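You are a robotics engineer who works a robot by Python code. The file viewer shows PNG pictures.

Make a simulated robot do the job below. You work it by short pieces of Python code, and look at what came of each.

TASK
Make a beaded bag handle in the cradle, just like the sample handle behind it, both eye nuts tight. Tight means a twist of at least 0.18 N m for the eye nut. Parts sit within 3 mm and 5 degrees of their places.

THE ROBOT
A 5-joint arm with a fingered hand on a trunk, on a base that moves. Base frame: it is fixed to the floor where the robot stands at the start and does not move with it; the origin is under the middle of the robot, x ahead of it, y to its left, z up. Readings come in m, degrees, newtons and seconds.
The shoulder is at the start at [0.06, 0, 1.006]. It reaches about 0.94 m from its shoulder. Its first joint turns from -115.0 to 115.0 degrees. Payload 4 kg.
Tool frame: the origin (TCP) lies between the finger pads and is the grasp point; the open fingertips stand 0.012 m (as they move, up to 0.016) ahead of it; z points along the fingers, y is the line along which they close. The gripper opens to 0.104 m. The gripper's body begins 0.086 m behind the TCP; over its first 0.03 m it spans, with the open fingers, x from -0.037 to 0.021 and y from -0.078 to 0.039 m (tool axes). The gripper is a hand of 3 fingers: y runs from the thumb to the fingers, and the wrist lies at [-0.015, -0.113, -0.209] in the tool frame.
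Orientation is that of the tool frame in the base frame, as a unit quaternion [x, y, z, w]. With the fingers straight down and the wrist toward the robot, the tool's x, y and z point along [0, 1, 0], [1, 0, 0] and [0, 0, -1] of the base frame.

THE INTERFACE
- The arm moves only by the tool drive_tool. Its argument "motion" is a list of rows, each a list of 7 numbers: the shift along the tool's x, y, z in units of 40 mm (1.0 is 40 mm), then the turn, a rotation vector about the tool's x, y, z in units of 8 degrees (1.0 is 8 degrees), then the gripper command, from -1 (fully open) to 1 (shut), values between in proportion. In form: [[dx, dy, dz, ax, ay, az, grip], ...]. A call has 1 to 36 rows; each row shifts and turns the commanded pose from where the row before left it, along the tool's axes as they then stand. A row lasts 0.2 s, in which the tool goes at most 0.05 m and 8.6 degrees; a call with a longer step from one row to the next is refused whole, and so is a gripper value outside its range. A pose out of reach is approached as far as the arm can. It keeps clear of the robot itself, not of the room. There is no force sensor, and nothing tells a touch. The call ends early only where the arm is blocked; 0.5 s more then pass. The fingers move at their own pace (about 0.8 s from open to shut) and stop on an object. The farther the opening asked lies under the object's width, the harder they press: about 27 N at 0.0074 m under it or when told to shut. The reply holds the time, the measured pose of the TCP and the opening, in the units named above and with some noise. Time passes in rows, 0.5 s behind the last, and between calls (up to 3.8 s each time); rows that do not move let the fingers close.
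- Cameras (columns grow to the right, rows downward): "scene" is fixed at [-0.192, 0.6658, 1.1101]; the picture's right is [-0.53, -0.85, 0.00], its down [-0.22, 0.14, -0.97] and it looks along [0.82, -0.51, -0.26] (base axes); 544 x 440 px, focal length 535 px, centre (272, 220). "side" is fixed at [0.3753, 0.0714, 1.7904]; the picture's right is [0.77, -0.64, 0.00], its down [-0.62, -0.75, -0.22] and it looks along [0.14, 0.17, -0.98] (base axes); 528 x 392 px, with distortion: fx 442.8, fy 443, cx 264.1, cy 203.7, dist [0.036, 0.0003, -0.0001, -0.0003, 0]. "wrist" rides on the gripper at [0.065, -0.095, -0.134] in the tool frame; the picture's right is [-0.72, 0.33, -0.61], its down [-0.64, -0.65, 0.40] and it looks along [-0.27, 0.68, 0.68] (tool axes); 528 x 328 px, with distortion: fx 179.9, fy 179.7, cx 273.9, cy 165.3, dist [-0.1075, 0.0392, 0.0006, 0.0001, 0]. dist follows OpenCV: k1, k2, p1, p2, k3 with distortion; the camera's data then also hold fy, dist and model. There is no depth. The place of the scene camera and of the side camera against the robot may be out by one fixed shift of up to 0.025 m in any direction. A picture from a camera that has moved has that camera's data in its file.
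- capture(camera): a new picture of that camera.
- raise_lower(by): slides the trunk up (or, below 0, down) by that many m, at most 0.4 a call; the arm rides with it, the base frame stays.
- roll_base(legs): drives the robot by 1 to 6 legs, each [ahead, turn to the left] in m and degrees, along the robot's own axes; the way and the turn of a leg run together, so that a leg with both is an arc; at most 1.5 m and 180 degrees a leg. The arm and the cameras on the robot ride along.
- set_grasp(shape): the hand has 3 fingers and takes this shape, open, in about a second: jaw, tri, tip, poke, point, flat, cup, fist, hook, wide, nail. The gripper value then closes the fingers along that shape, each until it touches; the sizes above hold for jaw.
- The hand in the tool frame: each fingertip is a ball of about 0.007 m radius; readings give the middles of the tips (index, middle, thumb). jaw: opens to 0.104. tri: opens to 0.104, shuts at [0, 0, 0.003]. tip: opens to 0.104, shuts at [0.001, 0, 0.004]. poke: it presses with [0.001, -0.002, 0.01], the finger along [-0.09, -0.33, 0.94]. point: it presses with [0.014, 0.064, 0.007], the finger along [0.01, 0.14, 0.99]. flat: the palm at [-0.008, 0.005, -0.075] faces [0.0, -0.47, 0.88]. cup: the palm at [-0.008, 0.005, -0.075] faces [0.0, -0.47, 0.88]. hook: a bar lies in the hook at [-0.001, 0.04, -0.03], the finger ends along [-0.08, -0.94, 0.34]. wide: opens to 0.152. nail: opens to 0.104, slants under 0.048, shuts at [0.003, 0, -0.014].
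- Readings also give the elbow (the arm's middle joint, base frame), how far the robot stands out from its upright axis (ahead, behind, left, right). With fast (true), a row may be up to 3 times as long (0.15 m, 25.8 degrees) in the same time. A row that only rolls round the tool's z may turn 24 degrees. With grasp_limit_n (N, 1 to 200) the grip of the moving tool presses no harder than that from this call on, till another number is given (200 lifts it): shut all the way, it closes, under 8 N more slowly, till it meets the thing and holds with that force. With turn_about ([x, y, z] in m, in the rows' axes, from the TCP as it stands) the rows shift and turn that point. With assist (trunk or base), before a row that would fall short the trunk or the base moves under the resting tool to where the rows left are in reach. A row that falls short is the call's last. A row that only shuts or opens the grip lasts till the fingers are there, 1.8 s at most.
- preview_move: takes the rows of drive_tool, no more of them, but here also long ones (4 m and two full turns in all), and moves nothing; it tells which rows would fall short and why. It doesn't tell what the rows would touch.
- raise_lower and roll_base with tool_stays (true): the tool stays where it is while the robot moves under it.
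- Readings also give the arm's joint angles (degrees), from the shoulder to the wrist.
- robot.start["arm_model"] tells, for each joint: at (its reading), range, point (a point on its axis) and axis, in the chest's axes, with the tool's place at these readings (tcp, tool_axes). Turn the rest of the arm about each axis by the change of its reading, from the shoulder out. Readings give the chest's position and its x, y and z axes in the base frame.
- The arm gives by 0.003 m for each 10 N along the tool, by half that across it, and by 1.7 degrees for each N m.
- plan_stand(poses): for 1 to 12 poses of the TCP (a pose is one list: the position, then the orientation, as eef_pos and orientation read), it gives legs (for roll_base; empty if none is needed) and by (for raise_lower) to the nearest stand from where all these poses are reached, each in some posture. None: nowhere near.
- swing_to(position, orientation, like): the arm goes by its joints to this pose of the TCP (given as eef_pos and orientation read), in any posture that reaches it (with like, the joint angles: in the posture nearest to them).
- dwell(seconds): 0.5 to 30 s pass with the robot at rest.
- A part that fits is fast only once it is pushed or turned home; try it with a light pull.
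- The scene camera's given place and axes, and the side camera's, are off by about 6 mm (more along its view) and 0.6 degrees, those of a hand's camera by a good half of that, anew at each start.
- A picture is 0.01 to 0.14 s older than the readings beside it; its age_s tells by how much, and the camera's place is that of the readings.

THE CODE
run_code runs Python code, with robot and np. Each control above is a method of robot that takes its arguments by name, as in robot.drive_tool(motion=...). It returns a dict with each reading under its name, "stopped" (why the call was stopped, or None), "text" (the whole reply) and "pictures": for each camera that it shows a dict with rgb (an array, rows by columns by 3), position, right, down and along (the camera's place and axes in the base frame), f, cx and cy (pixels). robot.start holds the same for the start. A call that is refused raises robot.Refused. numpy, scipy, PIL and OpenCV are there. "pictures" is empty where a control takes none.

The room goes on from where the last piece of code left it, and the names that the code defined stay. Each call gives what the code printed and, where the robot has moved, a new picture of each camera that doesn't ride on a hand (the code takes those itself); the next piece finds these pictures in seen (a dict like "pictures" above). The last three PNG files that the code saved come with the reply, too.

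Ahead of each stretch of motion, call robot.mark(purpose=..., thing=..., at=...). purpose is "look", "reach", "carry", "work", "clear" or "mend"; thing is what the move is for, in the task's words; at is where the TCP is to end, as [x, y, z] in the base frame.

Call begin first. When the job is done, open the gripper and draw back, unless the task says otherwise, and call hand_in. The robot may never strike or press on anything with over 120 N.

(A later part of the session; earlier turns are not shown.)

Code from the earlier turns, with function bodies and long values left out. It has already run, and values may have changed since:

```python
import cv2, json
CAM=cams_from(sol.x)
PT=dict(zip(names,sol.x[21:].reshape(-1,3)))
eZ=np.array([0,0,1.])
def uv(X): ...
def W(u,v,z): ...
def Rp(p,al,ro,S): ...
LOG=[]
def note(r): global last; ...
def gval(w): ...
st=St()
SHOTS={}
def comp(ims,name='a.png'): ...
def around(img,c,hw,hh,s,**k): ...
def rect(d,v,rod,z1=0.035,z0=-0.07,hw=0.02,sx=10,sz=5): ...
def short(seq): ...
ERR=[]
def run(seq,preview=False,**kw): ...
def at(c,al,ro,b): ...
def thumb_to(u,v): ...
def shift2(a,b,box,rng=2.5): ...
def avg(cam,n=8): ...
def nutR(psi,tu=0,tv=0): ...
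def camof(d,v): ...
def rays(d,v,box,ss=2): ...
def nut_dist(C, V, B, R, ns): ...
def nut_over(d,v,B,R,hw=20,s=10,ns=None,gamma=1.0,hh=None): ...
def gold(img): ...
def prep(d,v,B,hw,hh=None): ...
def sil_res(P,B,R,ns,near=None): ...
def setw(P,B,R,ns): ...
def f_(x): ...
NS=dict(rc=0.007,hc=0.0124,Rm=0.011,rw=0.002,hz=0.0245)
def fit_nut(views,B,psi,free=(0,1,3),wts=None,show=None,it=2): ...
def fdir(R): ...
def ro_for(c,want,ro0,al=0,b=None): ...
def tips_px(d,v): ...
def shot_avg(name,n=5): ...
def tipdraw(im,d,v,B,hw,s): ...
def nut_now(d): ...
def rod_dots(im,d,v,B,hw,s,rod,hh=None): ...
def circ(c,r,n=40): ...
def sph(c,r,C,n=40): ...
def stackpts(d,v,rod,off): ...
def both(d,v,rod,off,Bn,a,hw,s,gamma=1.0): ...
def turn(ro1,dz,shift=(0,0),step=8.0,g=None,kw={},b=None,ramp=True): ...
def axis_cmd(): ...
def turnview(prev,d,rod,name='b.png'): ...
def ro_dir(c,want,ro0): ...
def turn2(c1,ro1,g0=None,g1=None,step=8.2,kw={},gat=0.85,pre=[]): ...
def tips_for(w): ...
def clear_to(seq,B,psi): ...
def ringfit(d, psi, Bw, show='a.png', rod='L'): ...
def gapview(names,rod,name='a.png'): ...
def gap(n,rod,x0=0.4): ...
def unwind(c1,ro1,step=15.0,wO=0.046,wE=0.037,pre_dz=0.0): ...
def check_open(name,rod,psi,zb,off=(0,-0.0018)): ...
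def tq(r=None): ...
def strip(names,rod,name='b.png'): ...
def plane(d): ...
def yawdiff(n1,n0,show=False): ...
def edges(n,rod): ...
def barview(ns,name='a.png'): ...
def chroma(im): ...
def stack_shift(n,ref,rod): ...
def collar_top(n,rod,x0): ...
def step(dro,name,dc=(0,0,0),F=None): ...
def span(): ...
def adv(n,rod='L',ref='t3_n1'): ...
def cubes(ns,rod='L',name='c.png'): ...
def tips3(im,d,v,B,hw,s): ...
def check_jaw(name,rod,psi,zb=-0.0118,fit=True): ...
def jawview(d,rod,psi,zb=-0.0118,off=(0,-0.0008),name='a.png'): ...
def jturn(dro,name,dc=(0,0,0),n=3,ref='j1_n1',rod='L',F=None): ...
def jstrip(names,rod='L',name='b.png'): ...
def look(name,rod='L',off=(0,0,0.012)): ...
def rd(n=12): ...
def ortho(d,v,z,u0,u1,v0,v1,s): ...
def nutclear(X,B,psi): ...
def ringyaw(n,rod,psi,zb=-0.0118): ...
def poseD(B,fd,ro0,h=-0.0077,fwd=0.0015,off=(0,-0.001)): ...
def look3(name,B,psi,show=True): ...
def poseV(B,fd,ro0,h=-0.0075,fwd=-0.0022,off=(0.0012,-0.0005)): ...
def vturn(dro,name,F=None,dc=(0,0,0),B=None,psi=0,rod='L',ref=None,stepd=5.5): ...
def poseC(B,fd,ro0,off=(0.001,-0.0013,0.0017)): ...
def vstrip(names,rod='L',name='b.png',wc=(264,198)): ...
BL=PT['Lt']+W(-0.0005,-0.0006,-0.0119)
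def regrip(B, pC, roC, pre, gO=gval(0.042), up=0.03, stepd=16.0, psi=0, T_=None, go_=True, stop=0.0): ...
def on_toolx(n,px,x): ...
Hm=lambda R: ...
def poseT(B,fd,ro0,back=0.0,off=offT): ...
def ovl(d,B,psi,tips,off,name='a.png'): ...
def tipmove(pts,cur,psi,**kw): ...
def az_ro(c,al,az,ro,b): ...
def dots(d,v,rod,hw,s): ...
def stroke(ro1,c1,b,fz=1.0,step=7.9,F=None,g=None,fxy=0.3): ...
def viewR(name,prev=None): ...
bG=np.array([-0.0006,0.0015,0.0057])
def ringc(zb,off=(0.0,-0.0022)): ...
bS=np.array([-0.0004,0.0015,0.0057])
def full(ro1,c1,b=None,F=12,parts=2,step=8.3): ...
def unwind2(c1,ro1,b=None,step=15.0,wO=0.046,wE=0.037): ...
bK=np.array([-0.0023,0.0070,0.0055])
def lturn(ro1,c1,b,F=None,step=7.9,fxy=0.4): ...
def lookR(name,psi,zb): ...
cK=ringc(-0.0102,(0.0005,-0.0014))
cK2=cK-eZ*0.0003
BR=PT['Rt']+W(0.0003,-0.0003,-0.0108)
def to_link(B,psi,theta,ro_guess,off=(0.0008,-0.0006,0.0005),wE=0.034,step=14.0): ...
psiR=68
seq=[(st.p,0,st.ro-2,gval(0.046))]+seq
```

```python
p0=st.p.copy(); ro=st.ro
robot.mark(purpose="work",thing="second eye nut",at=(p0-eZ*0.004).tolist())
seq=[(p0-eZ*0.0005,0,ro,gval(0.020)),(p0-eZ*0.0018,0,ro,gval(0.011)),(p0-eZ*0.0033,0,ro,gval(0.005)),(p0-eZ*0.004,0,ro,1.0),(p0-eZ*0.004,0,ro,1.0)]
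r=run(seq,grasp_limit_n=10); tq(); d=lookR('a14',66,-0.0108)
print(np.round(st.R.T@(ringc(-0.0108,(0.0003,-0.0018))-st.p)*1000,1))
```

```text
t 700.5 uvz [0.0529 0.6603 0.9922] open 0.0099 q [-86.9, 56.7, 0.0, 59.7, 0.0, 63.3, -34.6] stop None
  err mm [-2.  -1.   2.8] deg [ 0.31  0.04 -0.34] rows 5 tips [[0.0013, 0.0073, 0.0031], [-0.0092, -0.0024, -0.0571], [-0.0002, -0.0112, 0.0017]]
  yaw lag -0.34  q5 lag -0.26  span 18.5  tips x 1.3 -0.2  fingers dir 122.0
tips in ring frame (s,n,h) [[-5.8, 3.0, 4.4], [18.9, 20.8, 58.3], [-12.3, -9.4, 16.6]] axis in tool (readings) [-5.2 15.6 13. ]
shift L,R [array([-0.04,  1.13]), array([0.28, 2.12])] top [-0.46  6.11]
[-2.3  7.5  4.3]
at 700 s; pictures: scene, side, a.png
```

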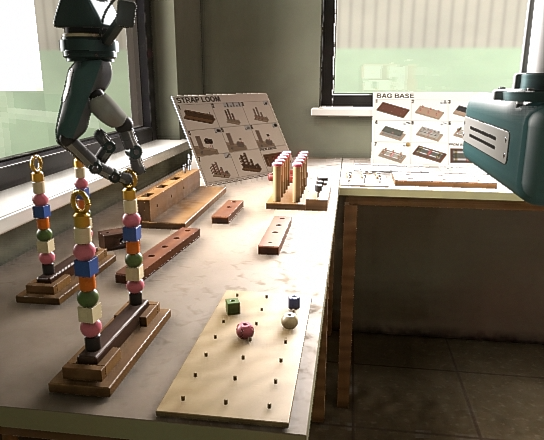

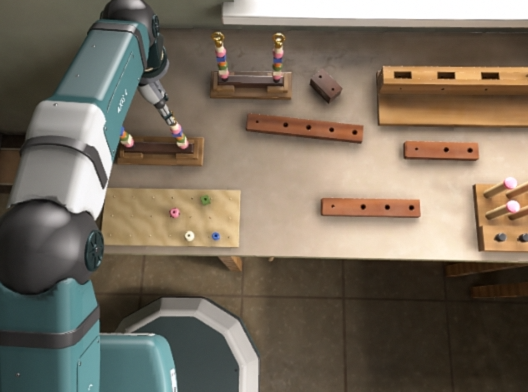

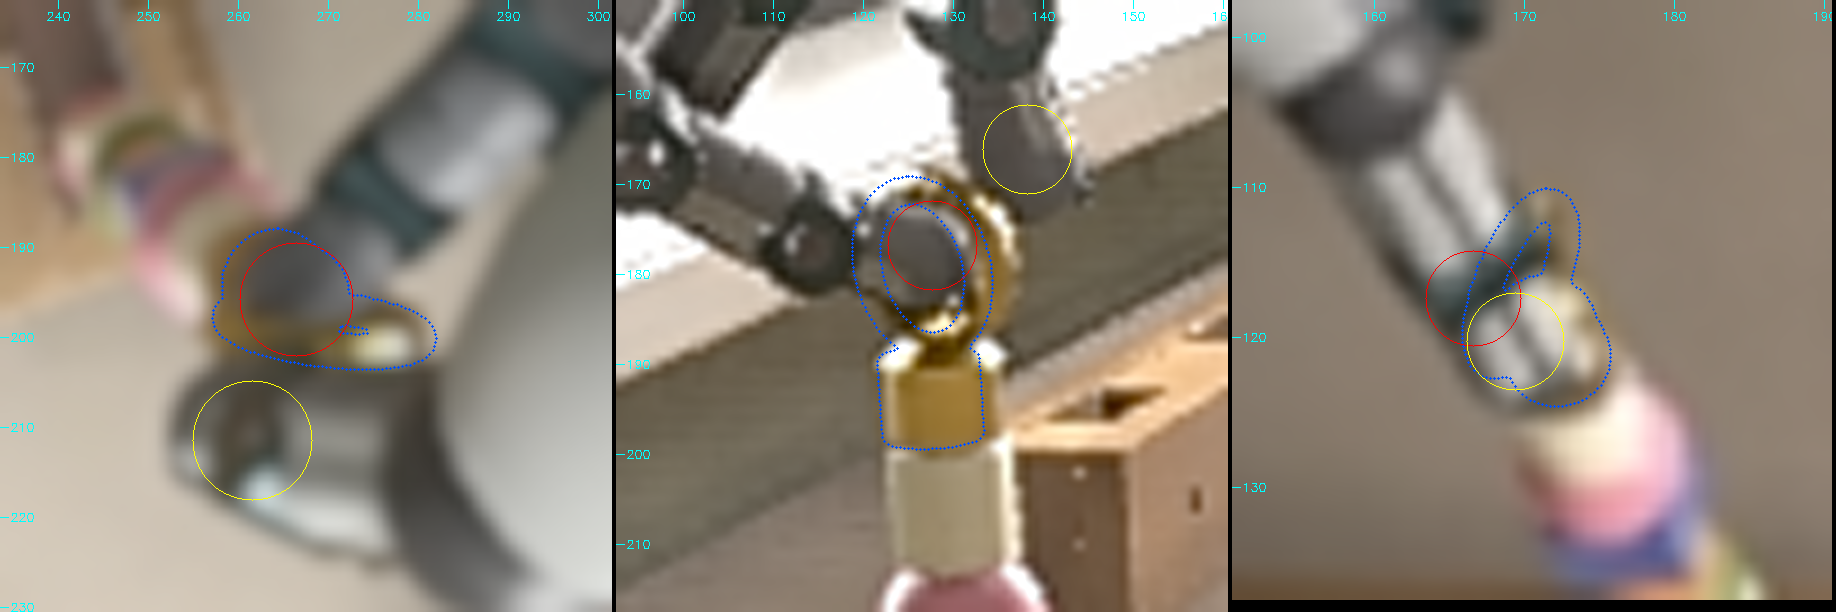

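```python
bK=np.array([-0.0020,0.0066,0.0049]); cK=ringc(-0.0108,(0.0006,-0.0011)); print(uv(cK-(st.p+st.R@bK))*1000)
robot.mark(purpose="work",thing="second eye nut",at=at(cK,0,150,bK).tolist())
lturn(50,cK,bK,F=13); d=lookR('a15',fdir(st.R)-35,-0.0110); cubes(['rodR','a13','a15'],'R')
```

```text
[ 0.01398625  1.80812477 -0.08328949]
t 703.6 uvz [0.0505 0.6657 0.9906] open 0.0055 q [-83.0, 52.4, 0.0, 67.9, 0.0, 59.6, 50.1] stop None
  err mm [-1.8 -0.9  1.3] deg [ 0.11 -0.12 -0.03] rows 13 tips [[0.0008, 0.0062, 0.0038], [-0.0084, -0.0032, -0.058], [0.0011, -0.0102, 0.0018]]
  yaw lag -0.03  q5 lag -0.10  span 16.4  tips x 0.8 1.1  fingers dir 33.2
tips in ring frame (s,n,h) [[-2.5, 0.7, 3.1], [27.1, 10.2, 58.1], [-12.4, -5.9, 14.5]] axis in tool (readings) [-1.2 14.5 12. ]
shift L,R [array([1.05, 0.15]), array([0.37, 1.93])] top [-0.75  1.58]
at 704 s; pictures: scene, side, a.png, c.png
```

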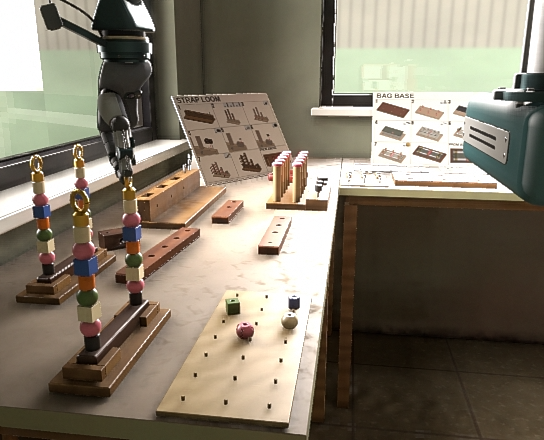

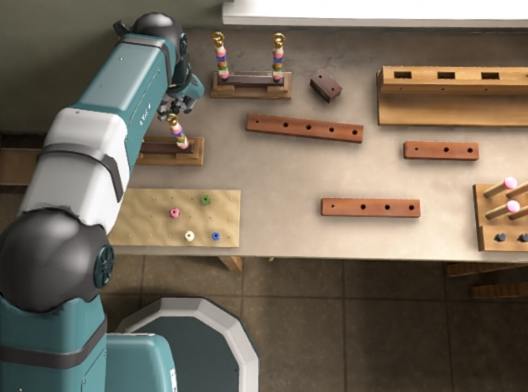

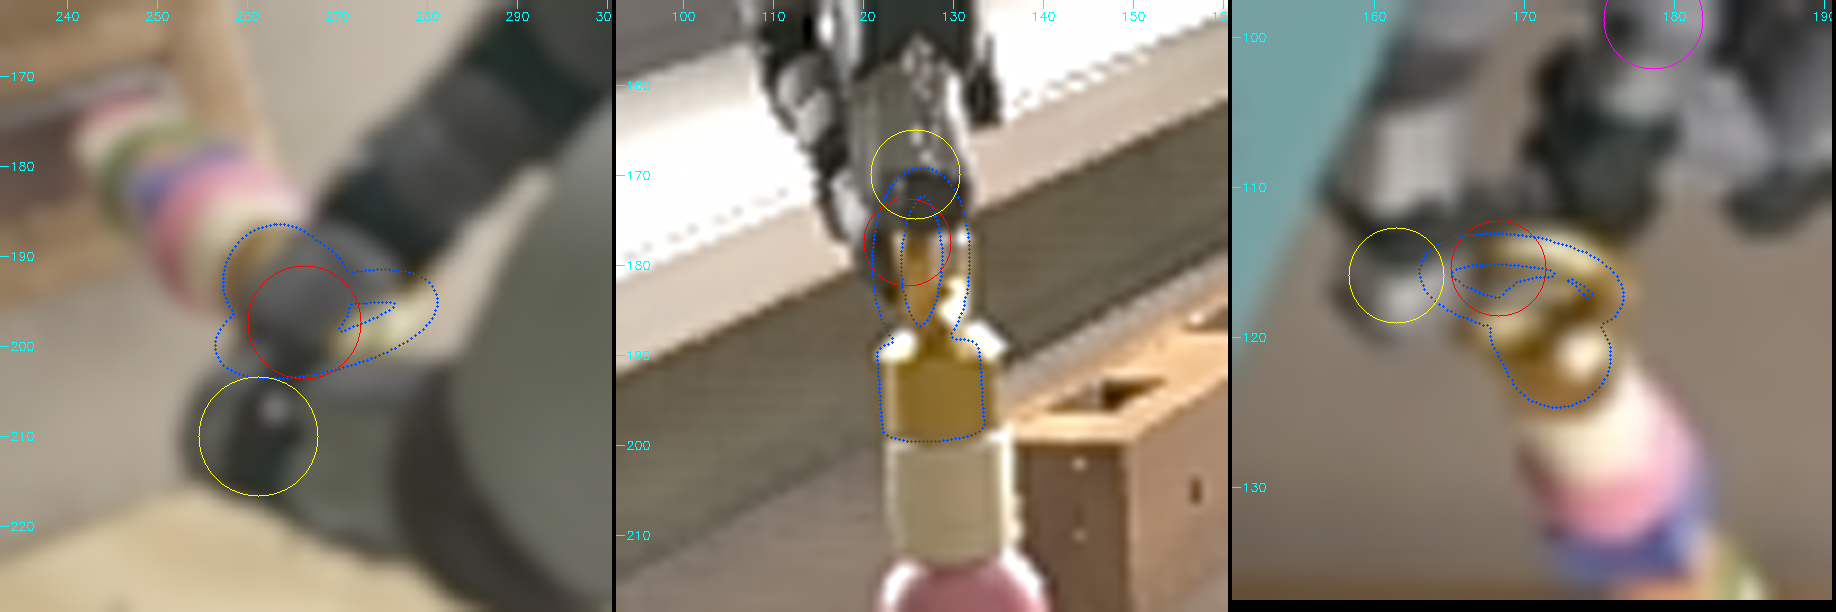

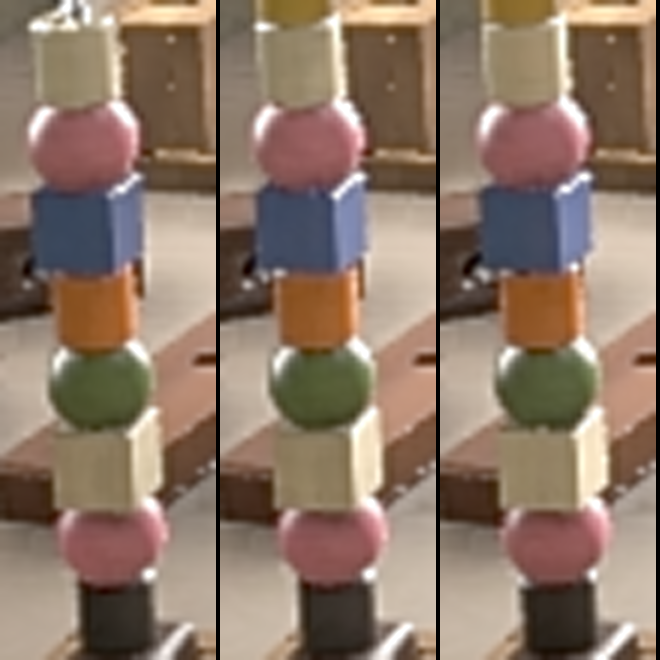

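```python
cK=ringc(-0.0110,(0.0002,-0.0004))
lturn(110,cK,bK)
T=np.array(last['fingertips'])*1000
if 12<span()<20 and abs(T[2,0])<3: lturn(169,cK-eZ*0.0002,bK)
d=lookR('a16',fdir(st.R)-26,-0.0112); cubes(['rodR','a15','a16'],'R')
```

```text
t 706.1 uvz [0.0537 0.6698 0.9913] open 0.0001 q [-83.7, 46.6, 0.0, 78.9, 0.0, 54.2, 110.1] stop None
  err mm [-0.1  0.2  2.2] deg [ 0.3  -0.08 -0.11] rows 10 tips [[0.0042, 0.002, 0.0048], [-0.0086, -0.0044, -0.0537], [-0.0009, -0.0046, 0.0016]]
  yaw lag -0.11  q5 lag -0.10  span 6.6  tips x 4.2 -0.9  fingers dir -26.1
tips in ring frame (s,n,h) [[-5.9, 4.0, 5.7], [26.7, 5.7, 56.3], [-6.7, -2.0, 12.2]] axis in tool (readings) [-2.  13.4 14. ]
shift L,R [array([-0.49,  4.99]), array([-0.16,  5.77])] top [-0.92  3.12]
at 706 s; pictures: scene, side, a.png, c.png
```

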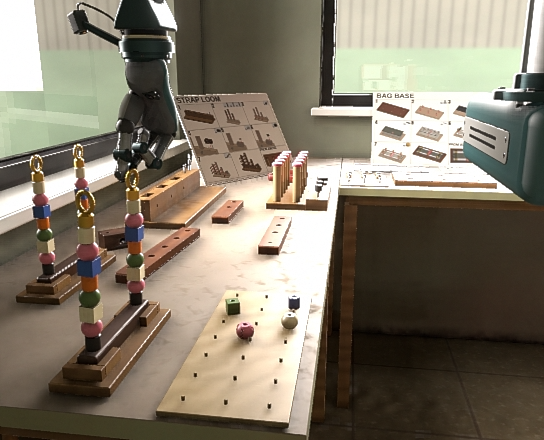

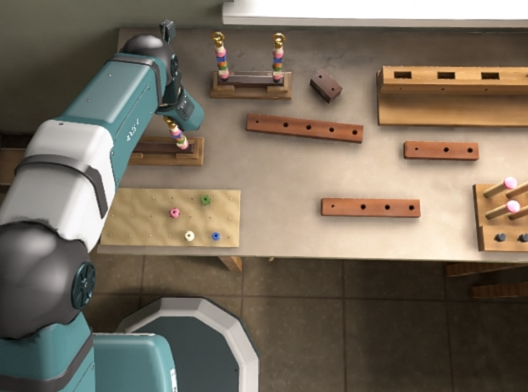

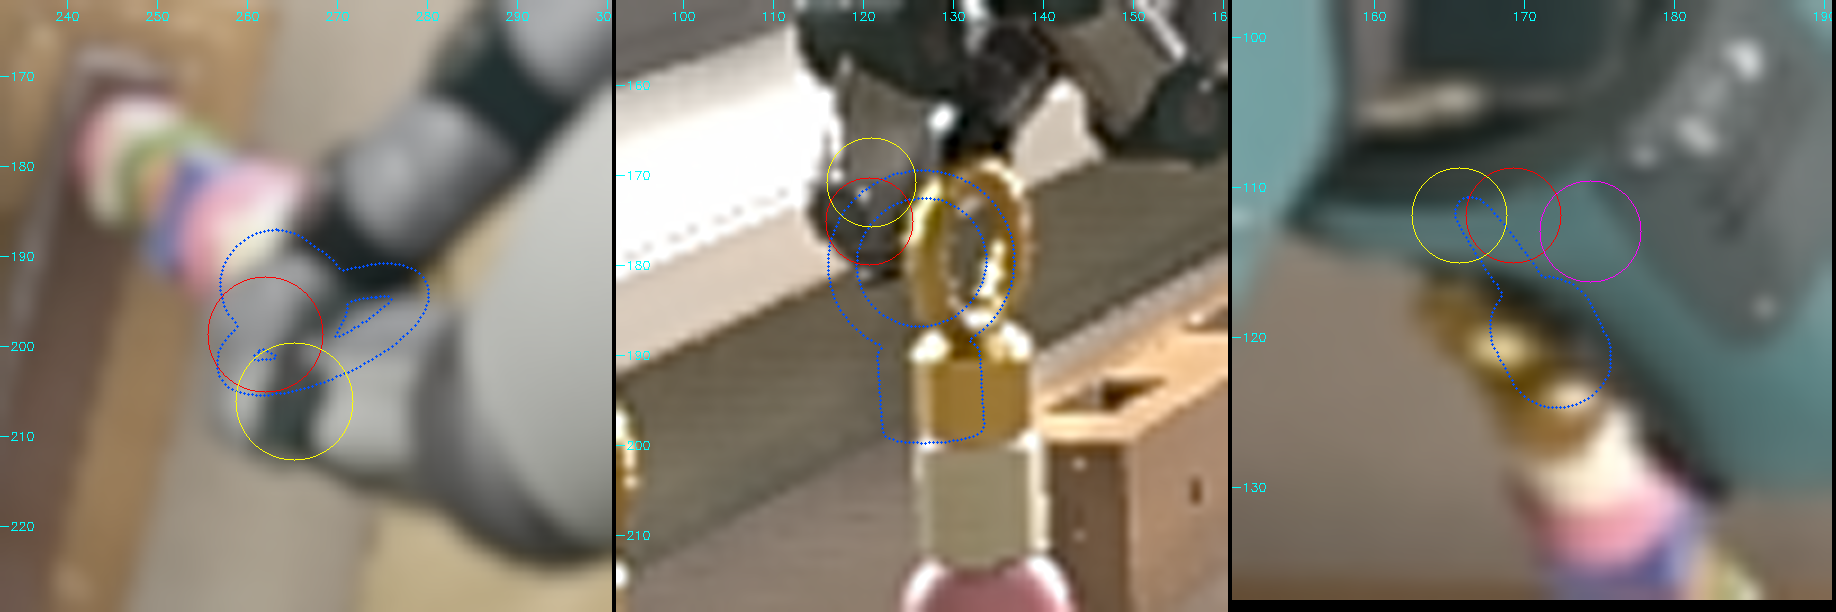

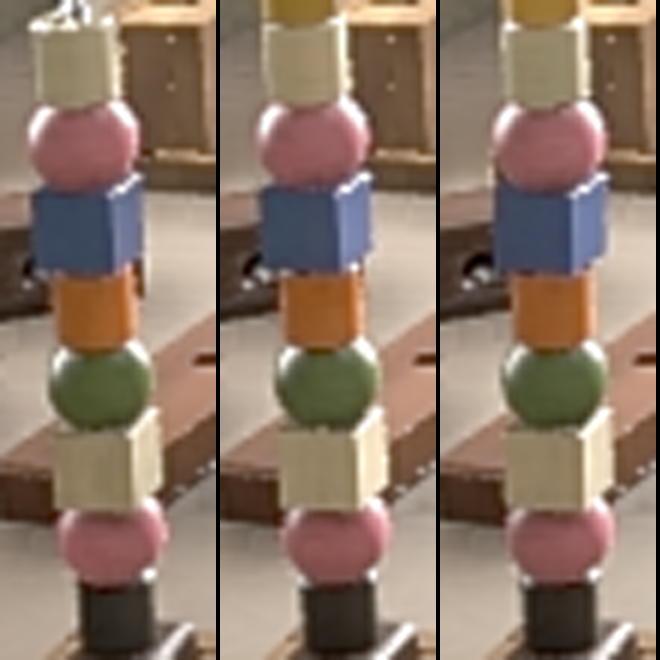

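```python
zb=-0.0110; cR=ringc(zb,(0.0008,-0.0016))-eZ*0.0008; roG=ro_for(cR,194,-103,0,bG)
robot.mark(purpose="mend",thing="second eye nut",at=at(cR,0,roG,bG).tolist())
unwind2(cR,roG); d,Bf,ps=check_open('a17','R',172,zb-0.0008,off=(0.0008,-0.0016)); print([np.round(stack_shift('a17','rodR',r_),2) for r_ in 'LR'],collar_top('a17','R',0.0))
```

```text
t 711.2 uvz [0.0523 0.6627 0.9873] open 0.0375 q [-89.9, 51.5, 0.0, 70.2, 0.0, 58.2, -103.8] stop None
  err mm [-1.3 -1.8  1.4] deg [-0.02 -0.07 -0.13] rows 19 tips [[0.0001, 0.025, 0.0044], [-0.0087, -0.0042, -0.0473], [0.0001, -0.0261, 0.0031]]
nut [0.0558 0.6651 0.956 ] yaw,tilt [171.7   0.    0. ] mse 0.271
lead 22.3 ring centre in tool [-0.1  1.4  5.8] axis [  1.   -2.1 -11.3] gap (np.float64(-6.05), np.float64(-31.25), np.float64(25.2))
[array([ 0.04, -0.27]), array([0.16, 0.61])] (np.float64(1.9041890716005074), np.float32(0.083784394))
at 711 s; pictures: scene, side, a.png
```

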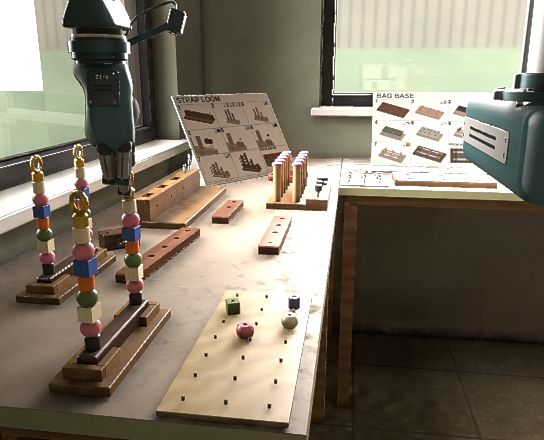

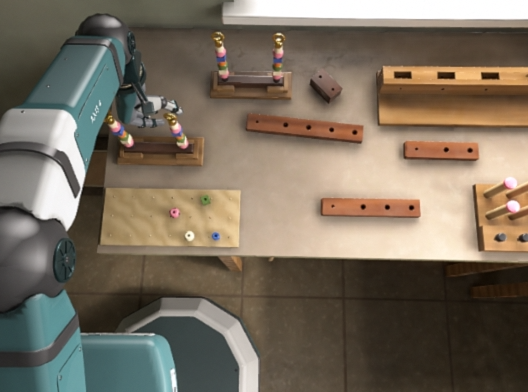

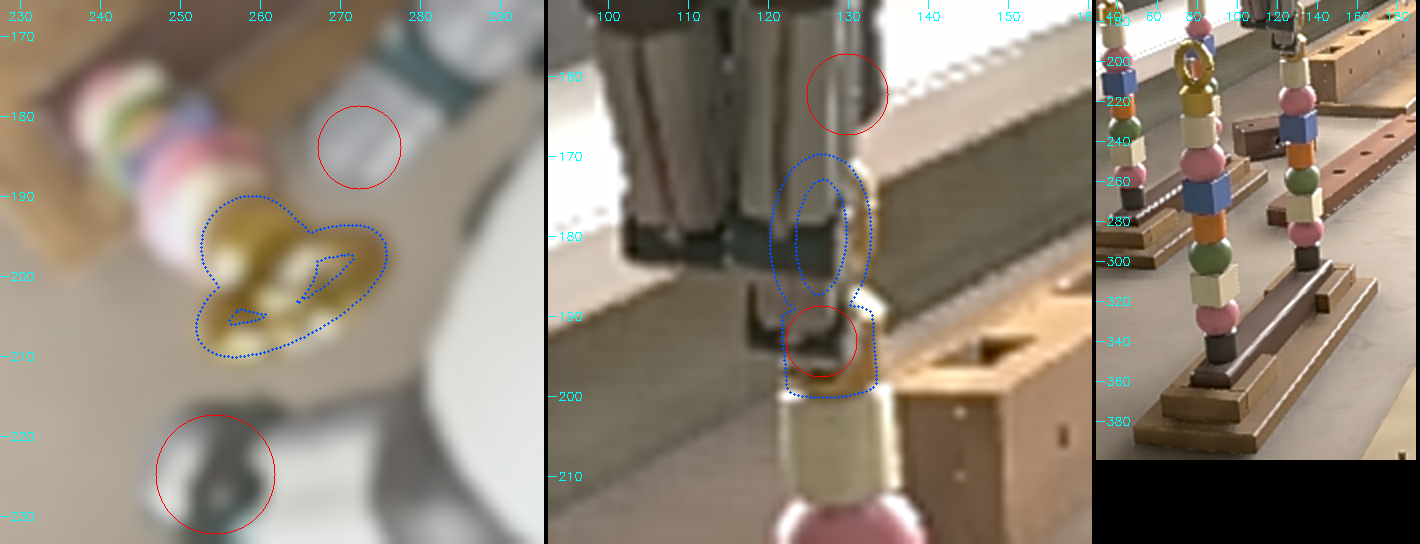

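```python
p1=st.p-eZ*0.0027+st.R[:,0]*0.0005; p0=st.p.copy()
robot.mark(purpose="work",thing="second eye nut",at=p1.tolist())
r=run([(p0+(p1-p0)*0.65,0,st.ro,st.g),(p1,0,st.ro,st.g),(p1,0,st.ro,st.g),(p1,0,st.ro,1.0)],grasp_limit_n=6); tq()
d=viewR('a18','a4'); print(uv(st.p+st.R@bS-PT['Rt'])*1000)
```

```text
t 713.1 uvz [0.0512 0.6643 0.9848] open 0.0195 q [-90.0, 51.7, 0.0, 70.3, 0.0, 57.9, -103.6] stop None
  err mm [-2.5  0.3  1.6] deg [-0.02 -0.07 -0.11] rows 4 tips [[-0.0011, 0.014, 0.0044], [-0.0087, -0.0042, -0.0473], [-0.0003, -0.0202, 0.003]]
  yaw lag -0.11  q5 lag -0.28  span 34.2  tips x -1.1 -0.3  fingers dir -166.0
shift L,R [array([ 0.15, -0.51]), array([0.17, 0.37])]
gap (np.float64(-13.55), np.float64(-31.05), np.float64(17.5))
[ 0.96956371 -2.27960895 10.49995321]
at 713 s; pictures: scene, side, a.png
```

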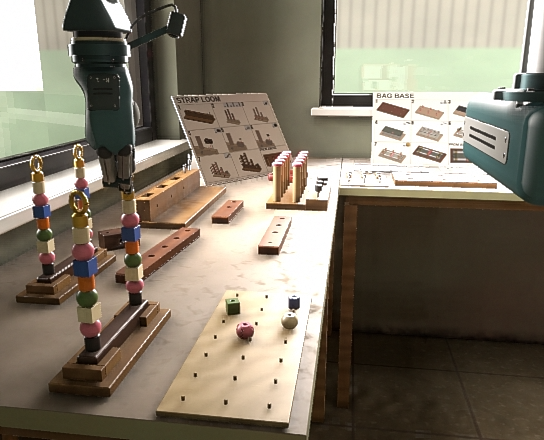

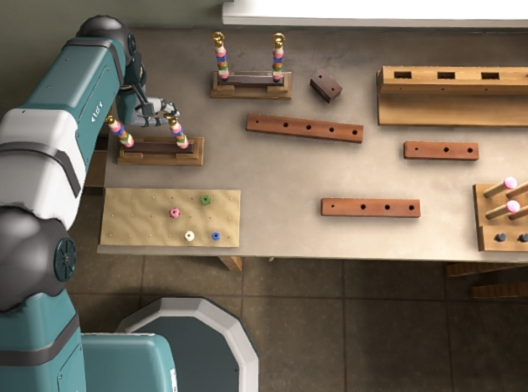

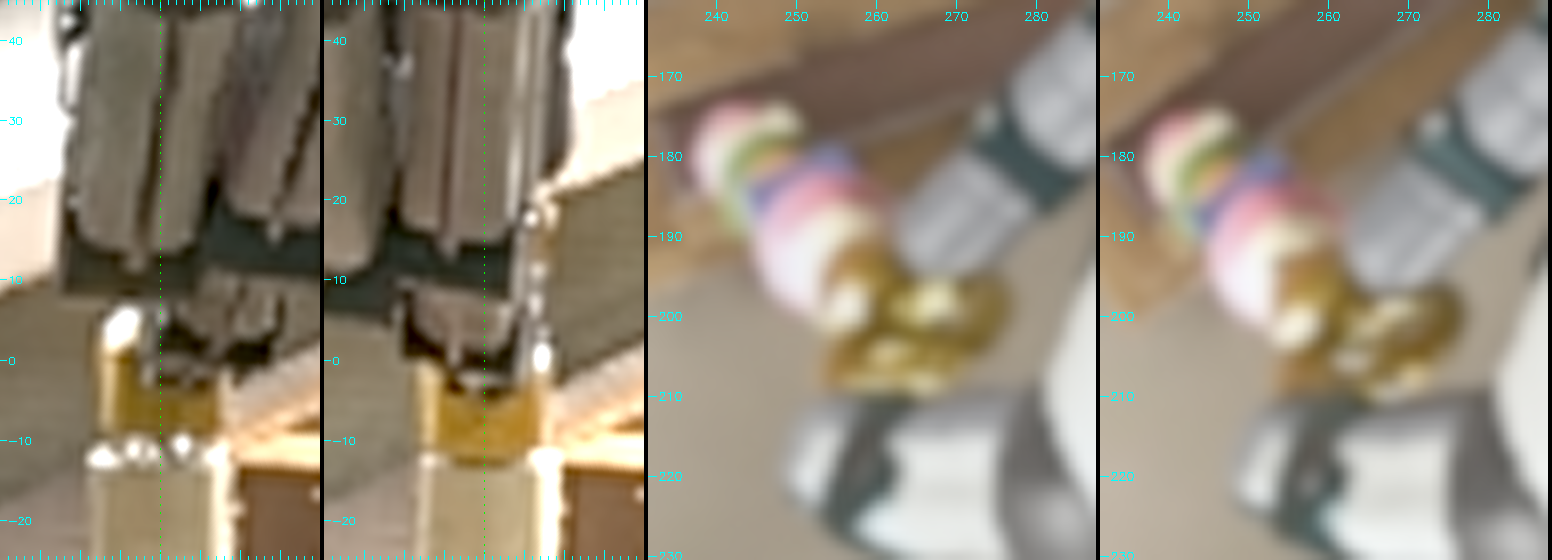

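```python
c1=PT['Rt']+W(0.0012,-0.0013,0.0098)
robot.mark(purpose="work",thing="second eye nut",at=at(c1,0,160,bS).tolist())
lturn(26,c1,bS,F=12); d=viewR('a19','a18'); cubes(['rodR','a18','a19'],'R')
```

```text
t 717.3 uvz [0.0542 0.6674 0.9852] open 0.0174 q [-83.4, 56.0, 0.0, 62.0, 0.0, 61.5, 26.1] stop None
  err mm [-2.7 -0.6  2.7] deg [ 0.33 -0.02  0.  ] rows 19 tips [[0.0005, 0.0126, 0.0041], [-0.0077, -0.002, -0.0589], [-0.0001, -0.0177, 0.0024]]
  yaw lag 0.00  q5 lag -0.10  span 30.3  tips x 0.5 -0.1  fingers dir 57.5
shift L,R [array([0.21, 0.82]), array([-0.11,  1.79])]
gap (np.float64(-13.05), np.float64(-31.55), np.float64(18.5))
at 717 s; pictures: scene, side, a.png, c.png
```

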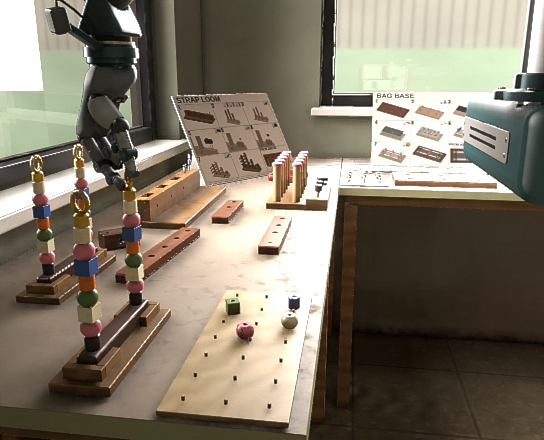

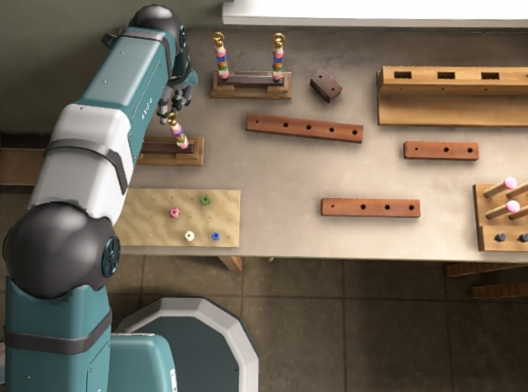

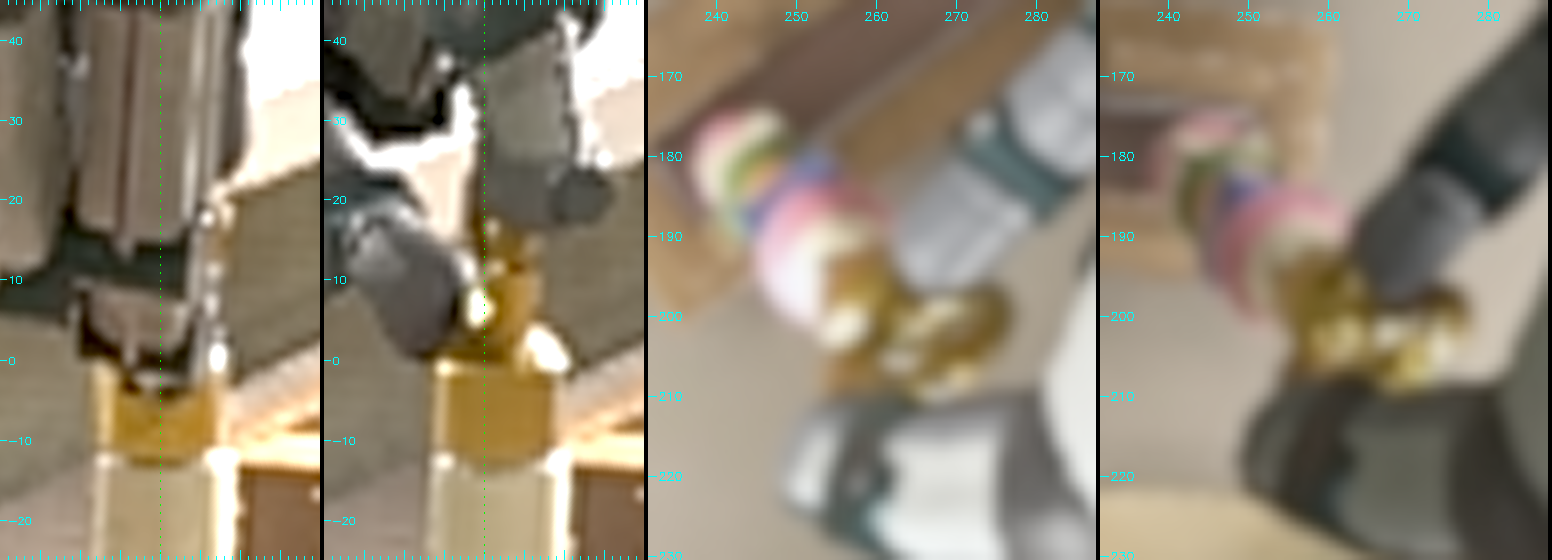

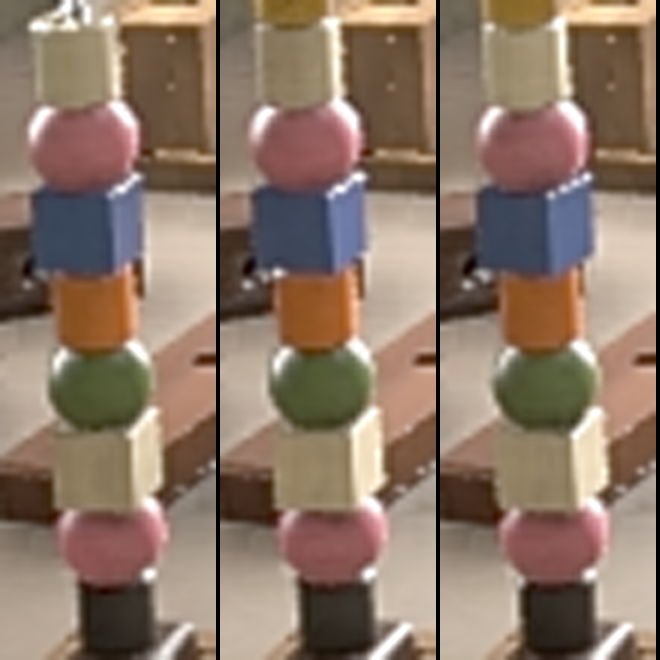

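```python
def cubestrip(ns,rod,name='b.png'):
    out=[]
    for n in ns:
        im,xs,zs=rect(SHOTS[n],'scene',rod,z1=-0.042,z0=-0.125,hw=0.016,sx=3,sz=4); im=(np.clip(im/230,0,1)**0.7*255).astype(np.uint8).copy()
        cv2.putText(im,n.replace('_n1',''),(2,12),0,0.45,(0,255,255),1); out.append(im)
    comp(out,name)
ns=['up_n1','u4_n1','u5_n1','s22_n1','s23_n1','s24_n1','s25_n1','s26_n1','s27_n1','u7_n1','j6_n1','k9_n1','c0_n1','c3_n1','c4_n1','c5_n1','c6_n1','e6','f16']
cubestrip(ns,'L')
print([(n,round(fdir(SHOTS[n]['cmd'][1]))) for n in ns])
C=uv(CAM['scene'][1]); print([np.degrees(np.arctan2(*(uv(PT[r_+'t'])-C)[1::-1])) for r_ in 'LR'])
```

```text
[('up_n1', 174), ('u4_n1', -92), ('u5_n1', -97), ('s22_n1', 175), ('s23_n1', 144), ('s24_n1', 112), ('s25_n1', 76), ('s26_n1', 43), ('s27_n1', 11), ('u7_n1', 26), ('j6_n1', 71), ('k9_n1', 72), ('c0_n1', 67), ('c3_n1', 22), ('c4_n1', 4), ('c5_n1', -21), ('c6_n1', -45), ('e6', 125), ('f16', 113)]
[np.float64(28.64194764803102), np.float64(23.651442540938678)]
at 717 s; pictures: b.png
```

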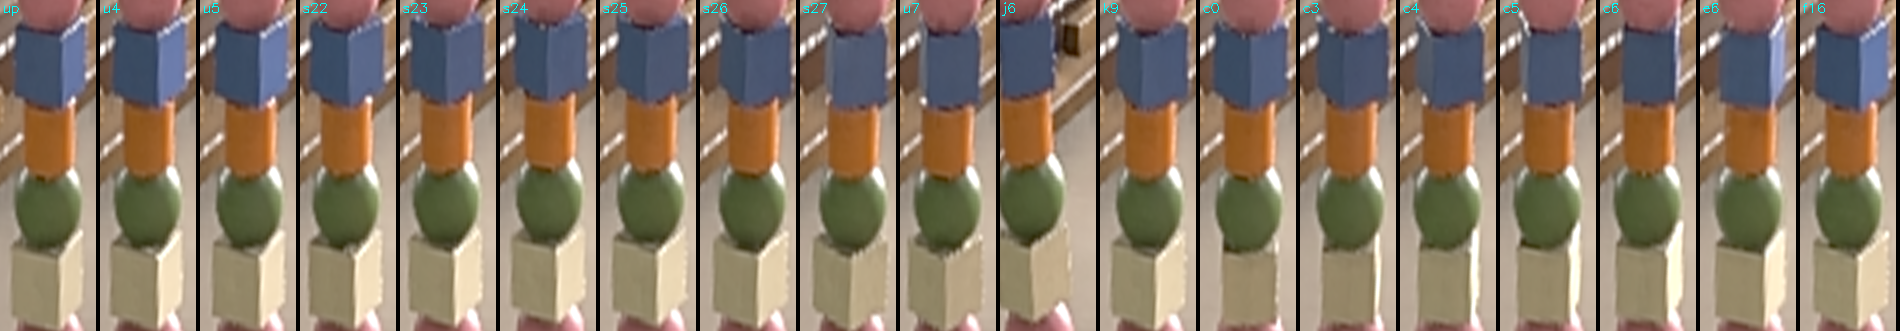

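```python
c1=PT['Rt']+W(0.0012,-0.0006,0.0096)
lturn(74,c1,bS); T=np.array(last['fingertips'])*1000
d=viewR('a20','a19'); cubes(['rodR','a19','a20'],'R')
```

```text
t 719.1 uvz [0.0572 0.6654 0.9855] open 0.0174 q [-82.3, 50.0, 0.0, 73.5, 0.0, 55.8, 74.1] stop None
  err mm [-0.9 -2.   3.2] deg [ 0.62 -0.09 -0.07] rows 8 tips [[0.0005, 0.0126, 0.0041], [-0.0077, -0.002, -0.0589], [-0.0001, -0.0177, 0.0024]]
  yaw lag -0.07  q5 lag -0.10  span 30.3  tips x 0.5 -0.1  fingers dir 8.5
shift L,R [array([-0.03,  1.29]), array([-0.34,  2.35])]
gap (np.float64(-13.05), np.float64(-31.05), np.float64(18.0))
at 719 s; pictures: scene, side, a.png, c.png
```

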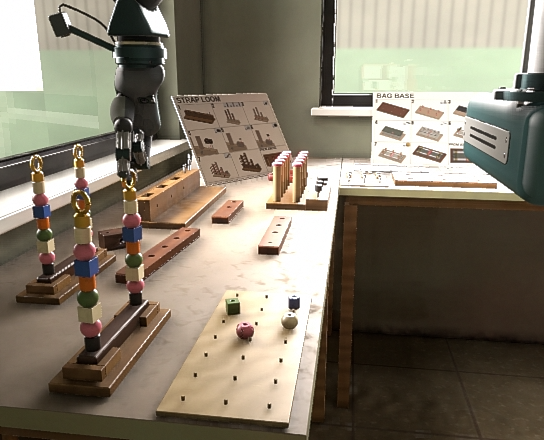

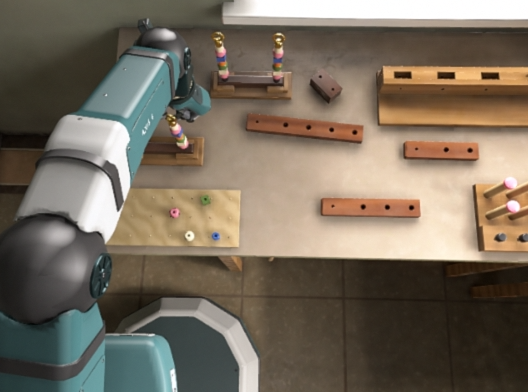

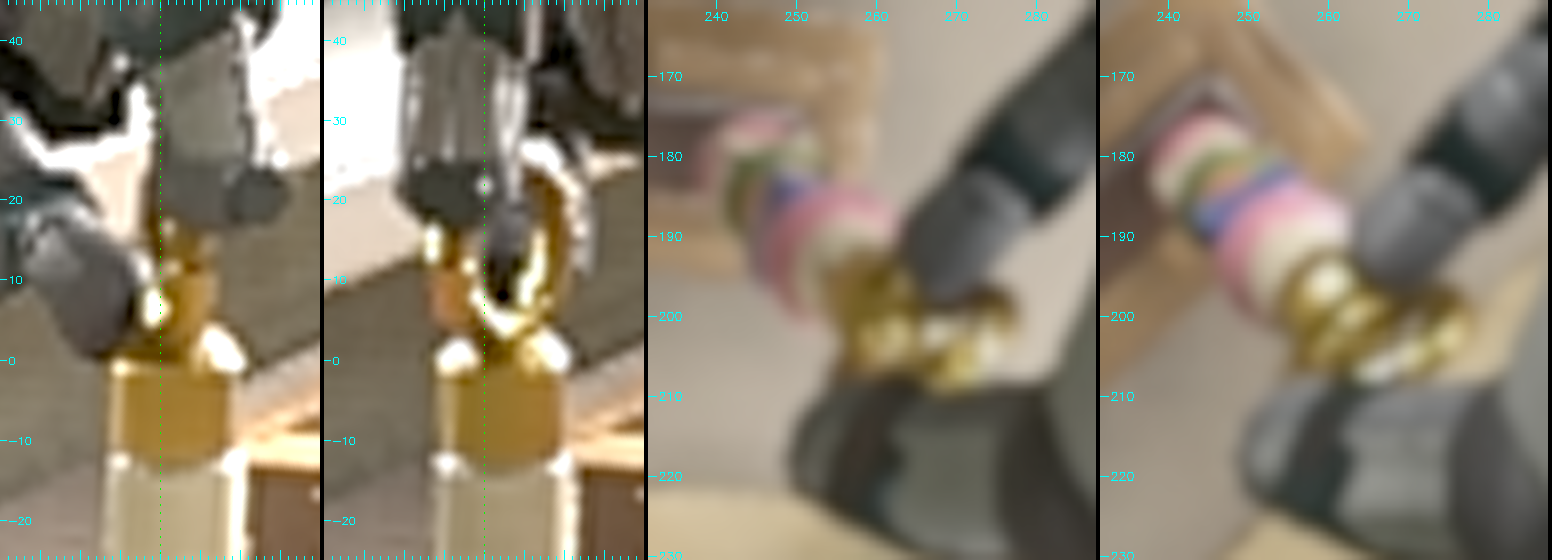

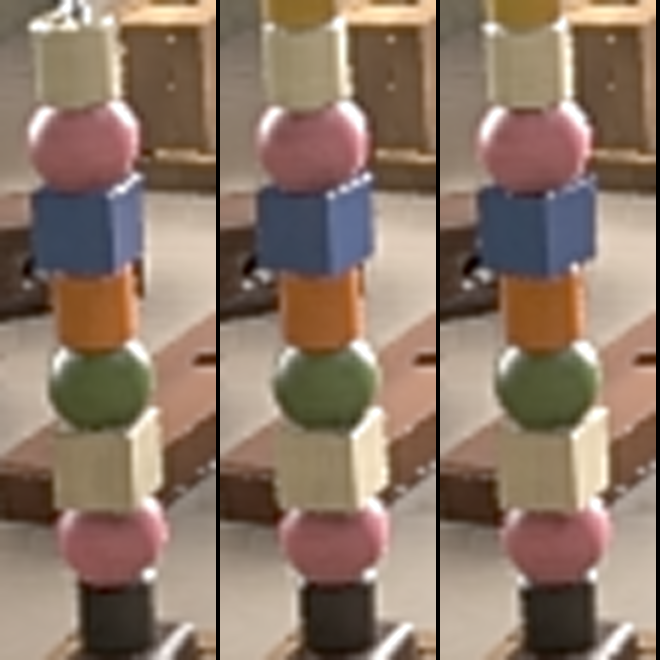

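```python
c1=PT['Rt']+W(0.0012,0.0003,0.0094)
lturn(129,c1,bS)
d=viewR('a21','a20'); cubes(['rodR','a19','a20','a21'],'R'); print(collar_top('a21','R',stack_shift('a21','rodR','R')[1]))
```

```text
t 721.2 uvz [0.0581 0.6652 0.9858] open 0.0174 q [-84.1, 45.5, 0.0, 82.2, 0.0, 52.2, 129.1] stop None
  err mm [ 0.2 -1.1  3.7] deg [ 0.22 -0.06 -0.13] rows 9 tips [[0.0005, 0.0126, 0.0041], [-0.0077, -0.002, -0.0589], [-0.0001, -0.0177, 0.0024]]
  yaw lag -0.13  q5 lag -0.10  span 30.3  tips x 0.5 -0.1  fingers dir -44.5
shift L,R [array([-0.25, -0.36]), array([-0.7 ,  0.99])]
gap (np.float64(-12.95), np.float64(-31.15), np.float64(18.2))
(np.float64(3.045045511229601), np.float32(2.8586211))
at 721 s; pictures: scene, side, a.png, c.png
```

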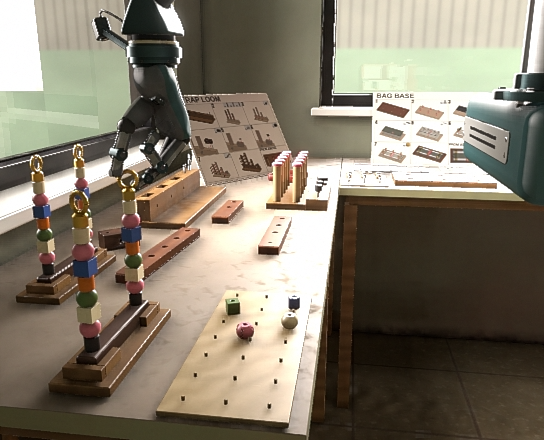

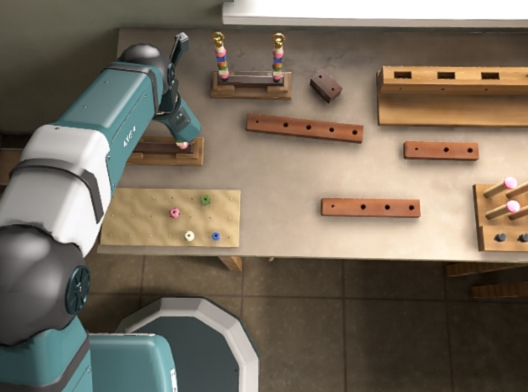

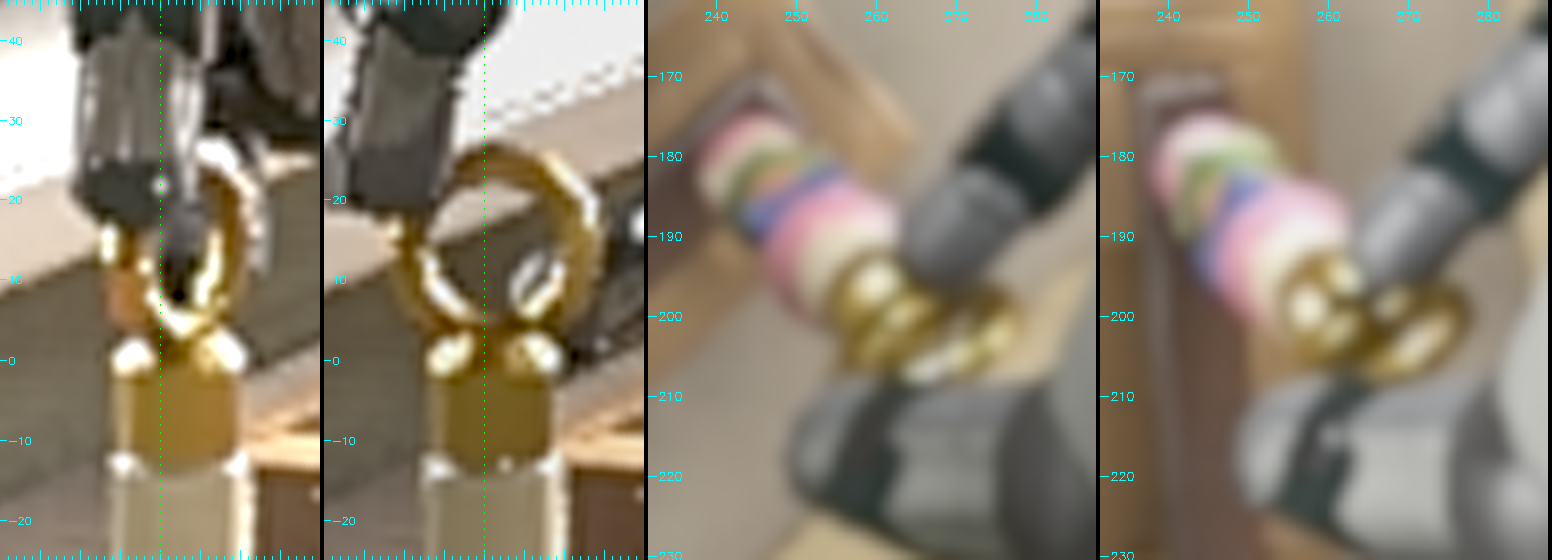

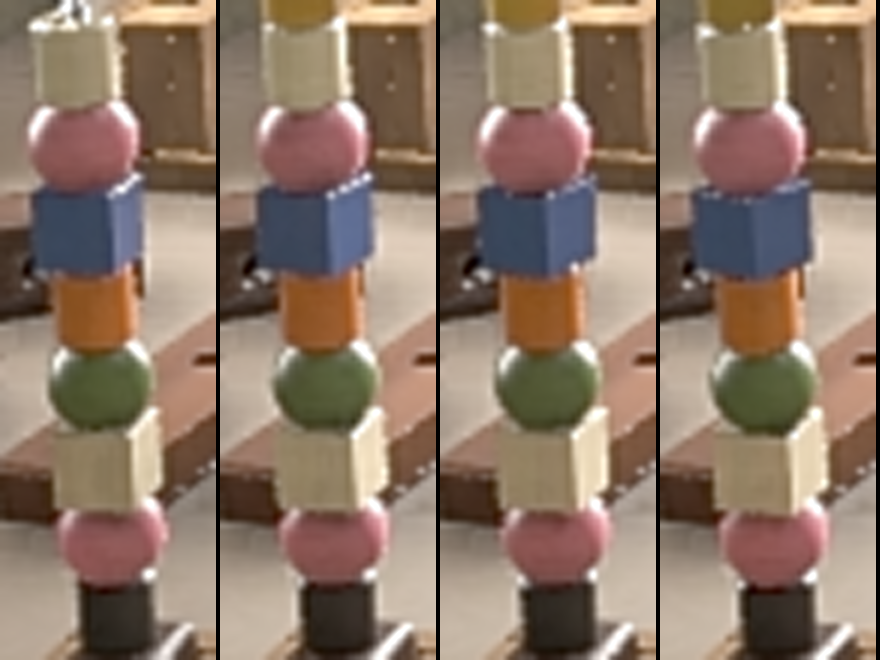

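```python
E=np.array(ERR); print(len(E)); print(np.round(E[-22:],1))
print('recent',E[-8:].mean(0).round(1)); print('left nut times',E[-62:-32].mean(0).round(1),np.median(E[-62:-32],0).round(1))
print([ (r['t'],r['chest position'][2]) for r in LOG[-22:]])
```

```text
210
[[-0.6 -0.6 -0.3  1.7 -0.6 -1.2]
 [-0.6  0.7 -0.7  0.4  0.5 -1.4]
 [-0.8  0.2 -2.   0.7 -0.2 -1.9]
 [ 1.6  1.6 -1.6  0.7  1.2  0.1]
 [ 0.2 -0.9  0.2  0.6 -1.5 -0.4]
 [-1.3 -0.3 -0.8  0.3 -0.  -0.3]
 [-0.5 -0.6 -0.6  0.  -0.7  0.2]
 [-1.3 -1.3  0.9 -0.3 -0.7  2.1]
 [-1.1  0.3 -0.6 -0.7 -0.4  0.8]
 [-1.3  0.6 -0.7 -1.3 -0.3  0.6]
 [-2.7  0.3  2.2 -1.9 -0.9  2.5]
 [-1.1 -0.5  0.3 -0.5 -1.1  1. ]
 [-2.2 -1.4  1.2 -0.9 -0.4  1.6]
 [-1.3 -1.1  3.2 -0.6 -1.   2.6]
 [-2.  -1.   2.8 -0.5 -1.1  2.7]
 [-1.8 -0.9  1.3 -0.9 -1.2  2.9]
 [-0.1  0.2  2.2 -0.5 -0.8  2.9]
 [-1.3 -1.8  1.4 -0.5 -0.7  2.9]
 [-2.5  0.3  1.6 -1.8 -0.5  3. ]
 [-2.7 -0.6  2.7 -1.6  0.3  4.2]
 [-0.9 -2.   3.2 -0.9 -0.6  3.3]
 [ 0.2 -1.1  3.7  0.4 -2.3  2.3]]
recent [-1.4 -0.8  2.3 -0.8 -0.9  3. ]
left nut times [-1.3  1.3 -0.8 -1.1  1.2 -1.3] [-1.   1.2 -0.9 -0.8  0.9 -1.3]
[(647.4, 1.1969), (651.9, 1.197), (656.2, 1.1969), (662.9, 1.1969), (664.4, 1.1969), (669.4, 1.1969), (674.3, 1.1969), (681.0, 1.1969), (681.5, 1.1969), (683.0, 1.1969), (688.1, 1.1969), (690.1, 1.1969), (693.9, 1.1969), (698.4, 1.1969), (700.5, 1.1969), (703.6, 1.1969), (706.1, 1.1969), (711.2, 1.1969), (713.1, 1.1969), (717.3, 1.1969), (719.1, 1.1958), (721.2, 1.1958)]
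at 721 s; pictures: none, as the robot has not moved
```

```python
st.p=st.p+W(-0.0002,-0.0019,0.0038); st.R=Rp(st.p,st.al,st.ro,st.S)
BR=PT['Rt']+W(0.0005,-0.0005,-0.0116); psiR=-76
wT=0.010; tipT=np.array([0.0003,0.0120,0.0038]); offT=W(0.001,-0.0008,0.0021)
def pose_tip(B,psi,snh,fd,ro0):
    c=B+eZ*NS['hz']+nutR(psi)@np.array(snh)/1000+offT; ro=ro_for(c,fd,ro0,0,tipT); return at(c,0,ro,tipT),ro
pE,roE=pose_tip(BR,psiR,(-1.6,-16,10),182,-92); RE=Rp(pE,0,roE,st.S); cE=pE+RE@bG
c0=st.p+st.R@bG; cM=BR+eZ*NS['hz']+W(0.0005,-0.001,0.003); ro0=st.ro; D=abs(roE-ro0)
head=[0.25,0.6]; tail=[0.8,0.6,0.4,0.25,0.1]; n=int(np.ceil(D/15-sum(head)-sum(tail))); w_=np.array(head+[1.0]*n+tail); f=np.cumsum(w_)/w_.sum(); N=len(f)
seq=[(st.p,0,ro0,gval(0.046))]
ws=[0.046]*(N-5)+[0.036,0.027,0.019,0.014,wT]
for i,x in enumerate(f):
    a_=min(1,(i+1)/3); e_=np.clip((i-(N-10))/6,0,1); ro=ro0+(roE-ro0)*x; c=c0+(cM-c0)*a_+(cE-cM)*e_; seq.append((at(c,0,ro,bG),0,ro,gval(ws[i])))
seq.append(seq[-1])
print(clear_to([(p_-offT,al,ro,g_) for p_,al,ro,g_ in seq],BR,psiR).T,short(seq),roE,uv(cE-cM)*1000)
```

```text
[[ 9.2  9.2  9.1  9.   8.9  8.9  8.9  8.9  9.   9.   7.8  6.5  7.3  9.9
  13.5 13.3 12.6 10.   8.1  6.5  6.5]
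 [12.4 13.3 14.5 16.2 17.3 17.9 17.8 17.1 15.9 14.6 13.5 14.6 15.8 17.2
  18.7 15.4 12.9  9.5  7.4  5.9  5.9]] None -91.52432890500035 [-5.91998093 -0.88613497 13.9017778 ]
at 721 s; pictures: scene, side
```

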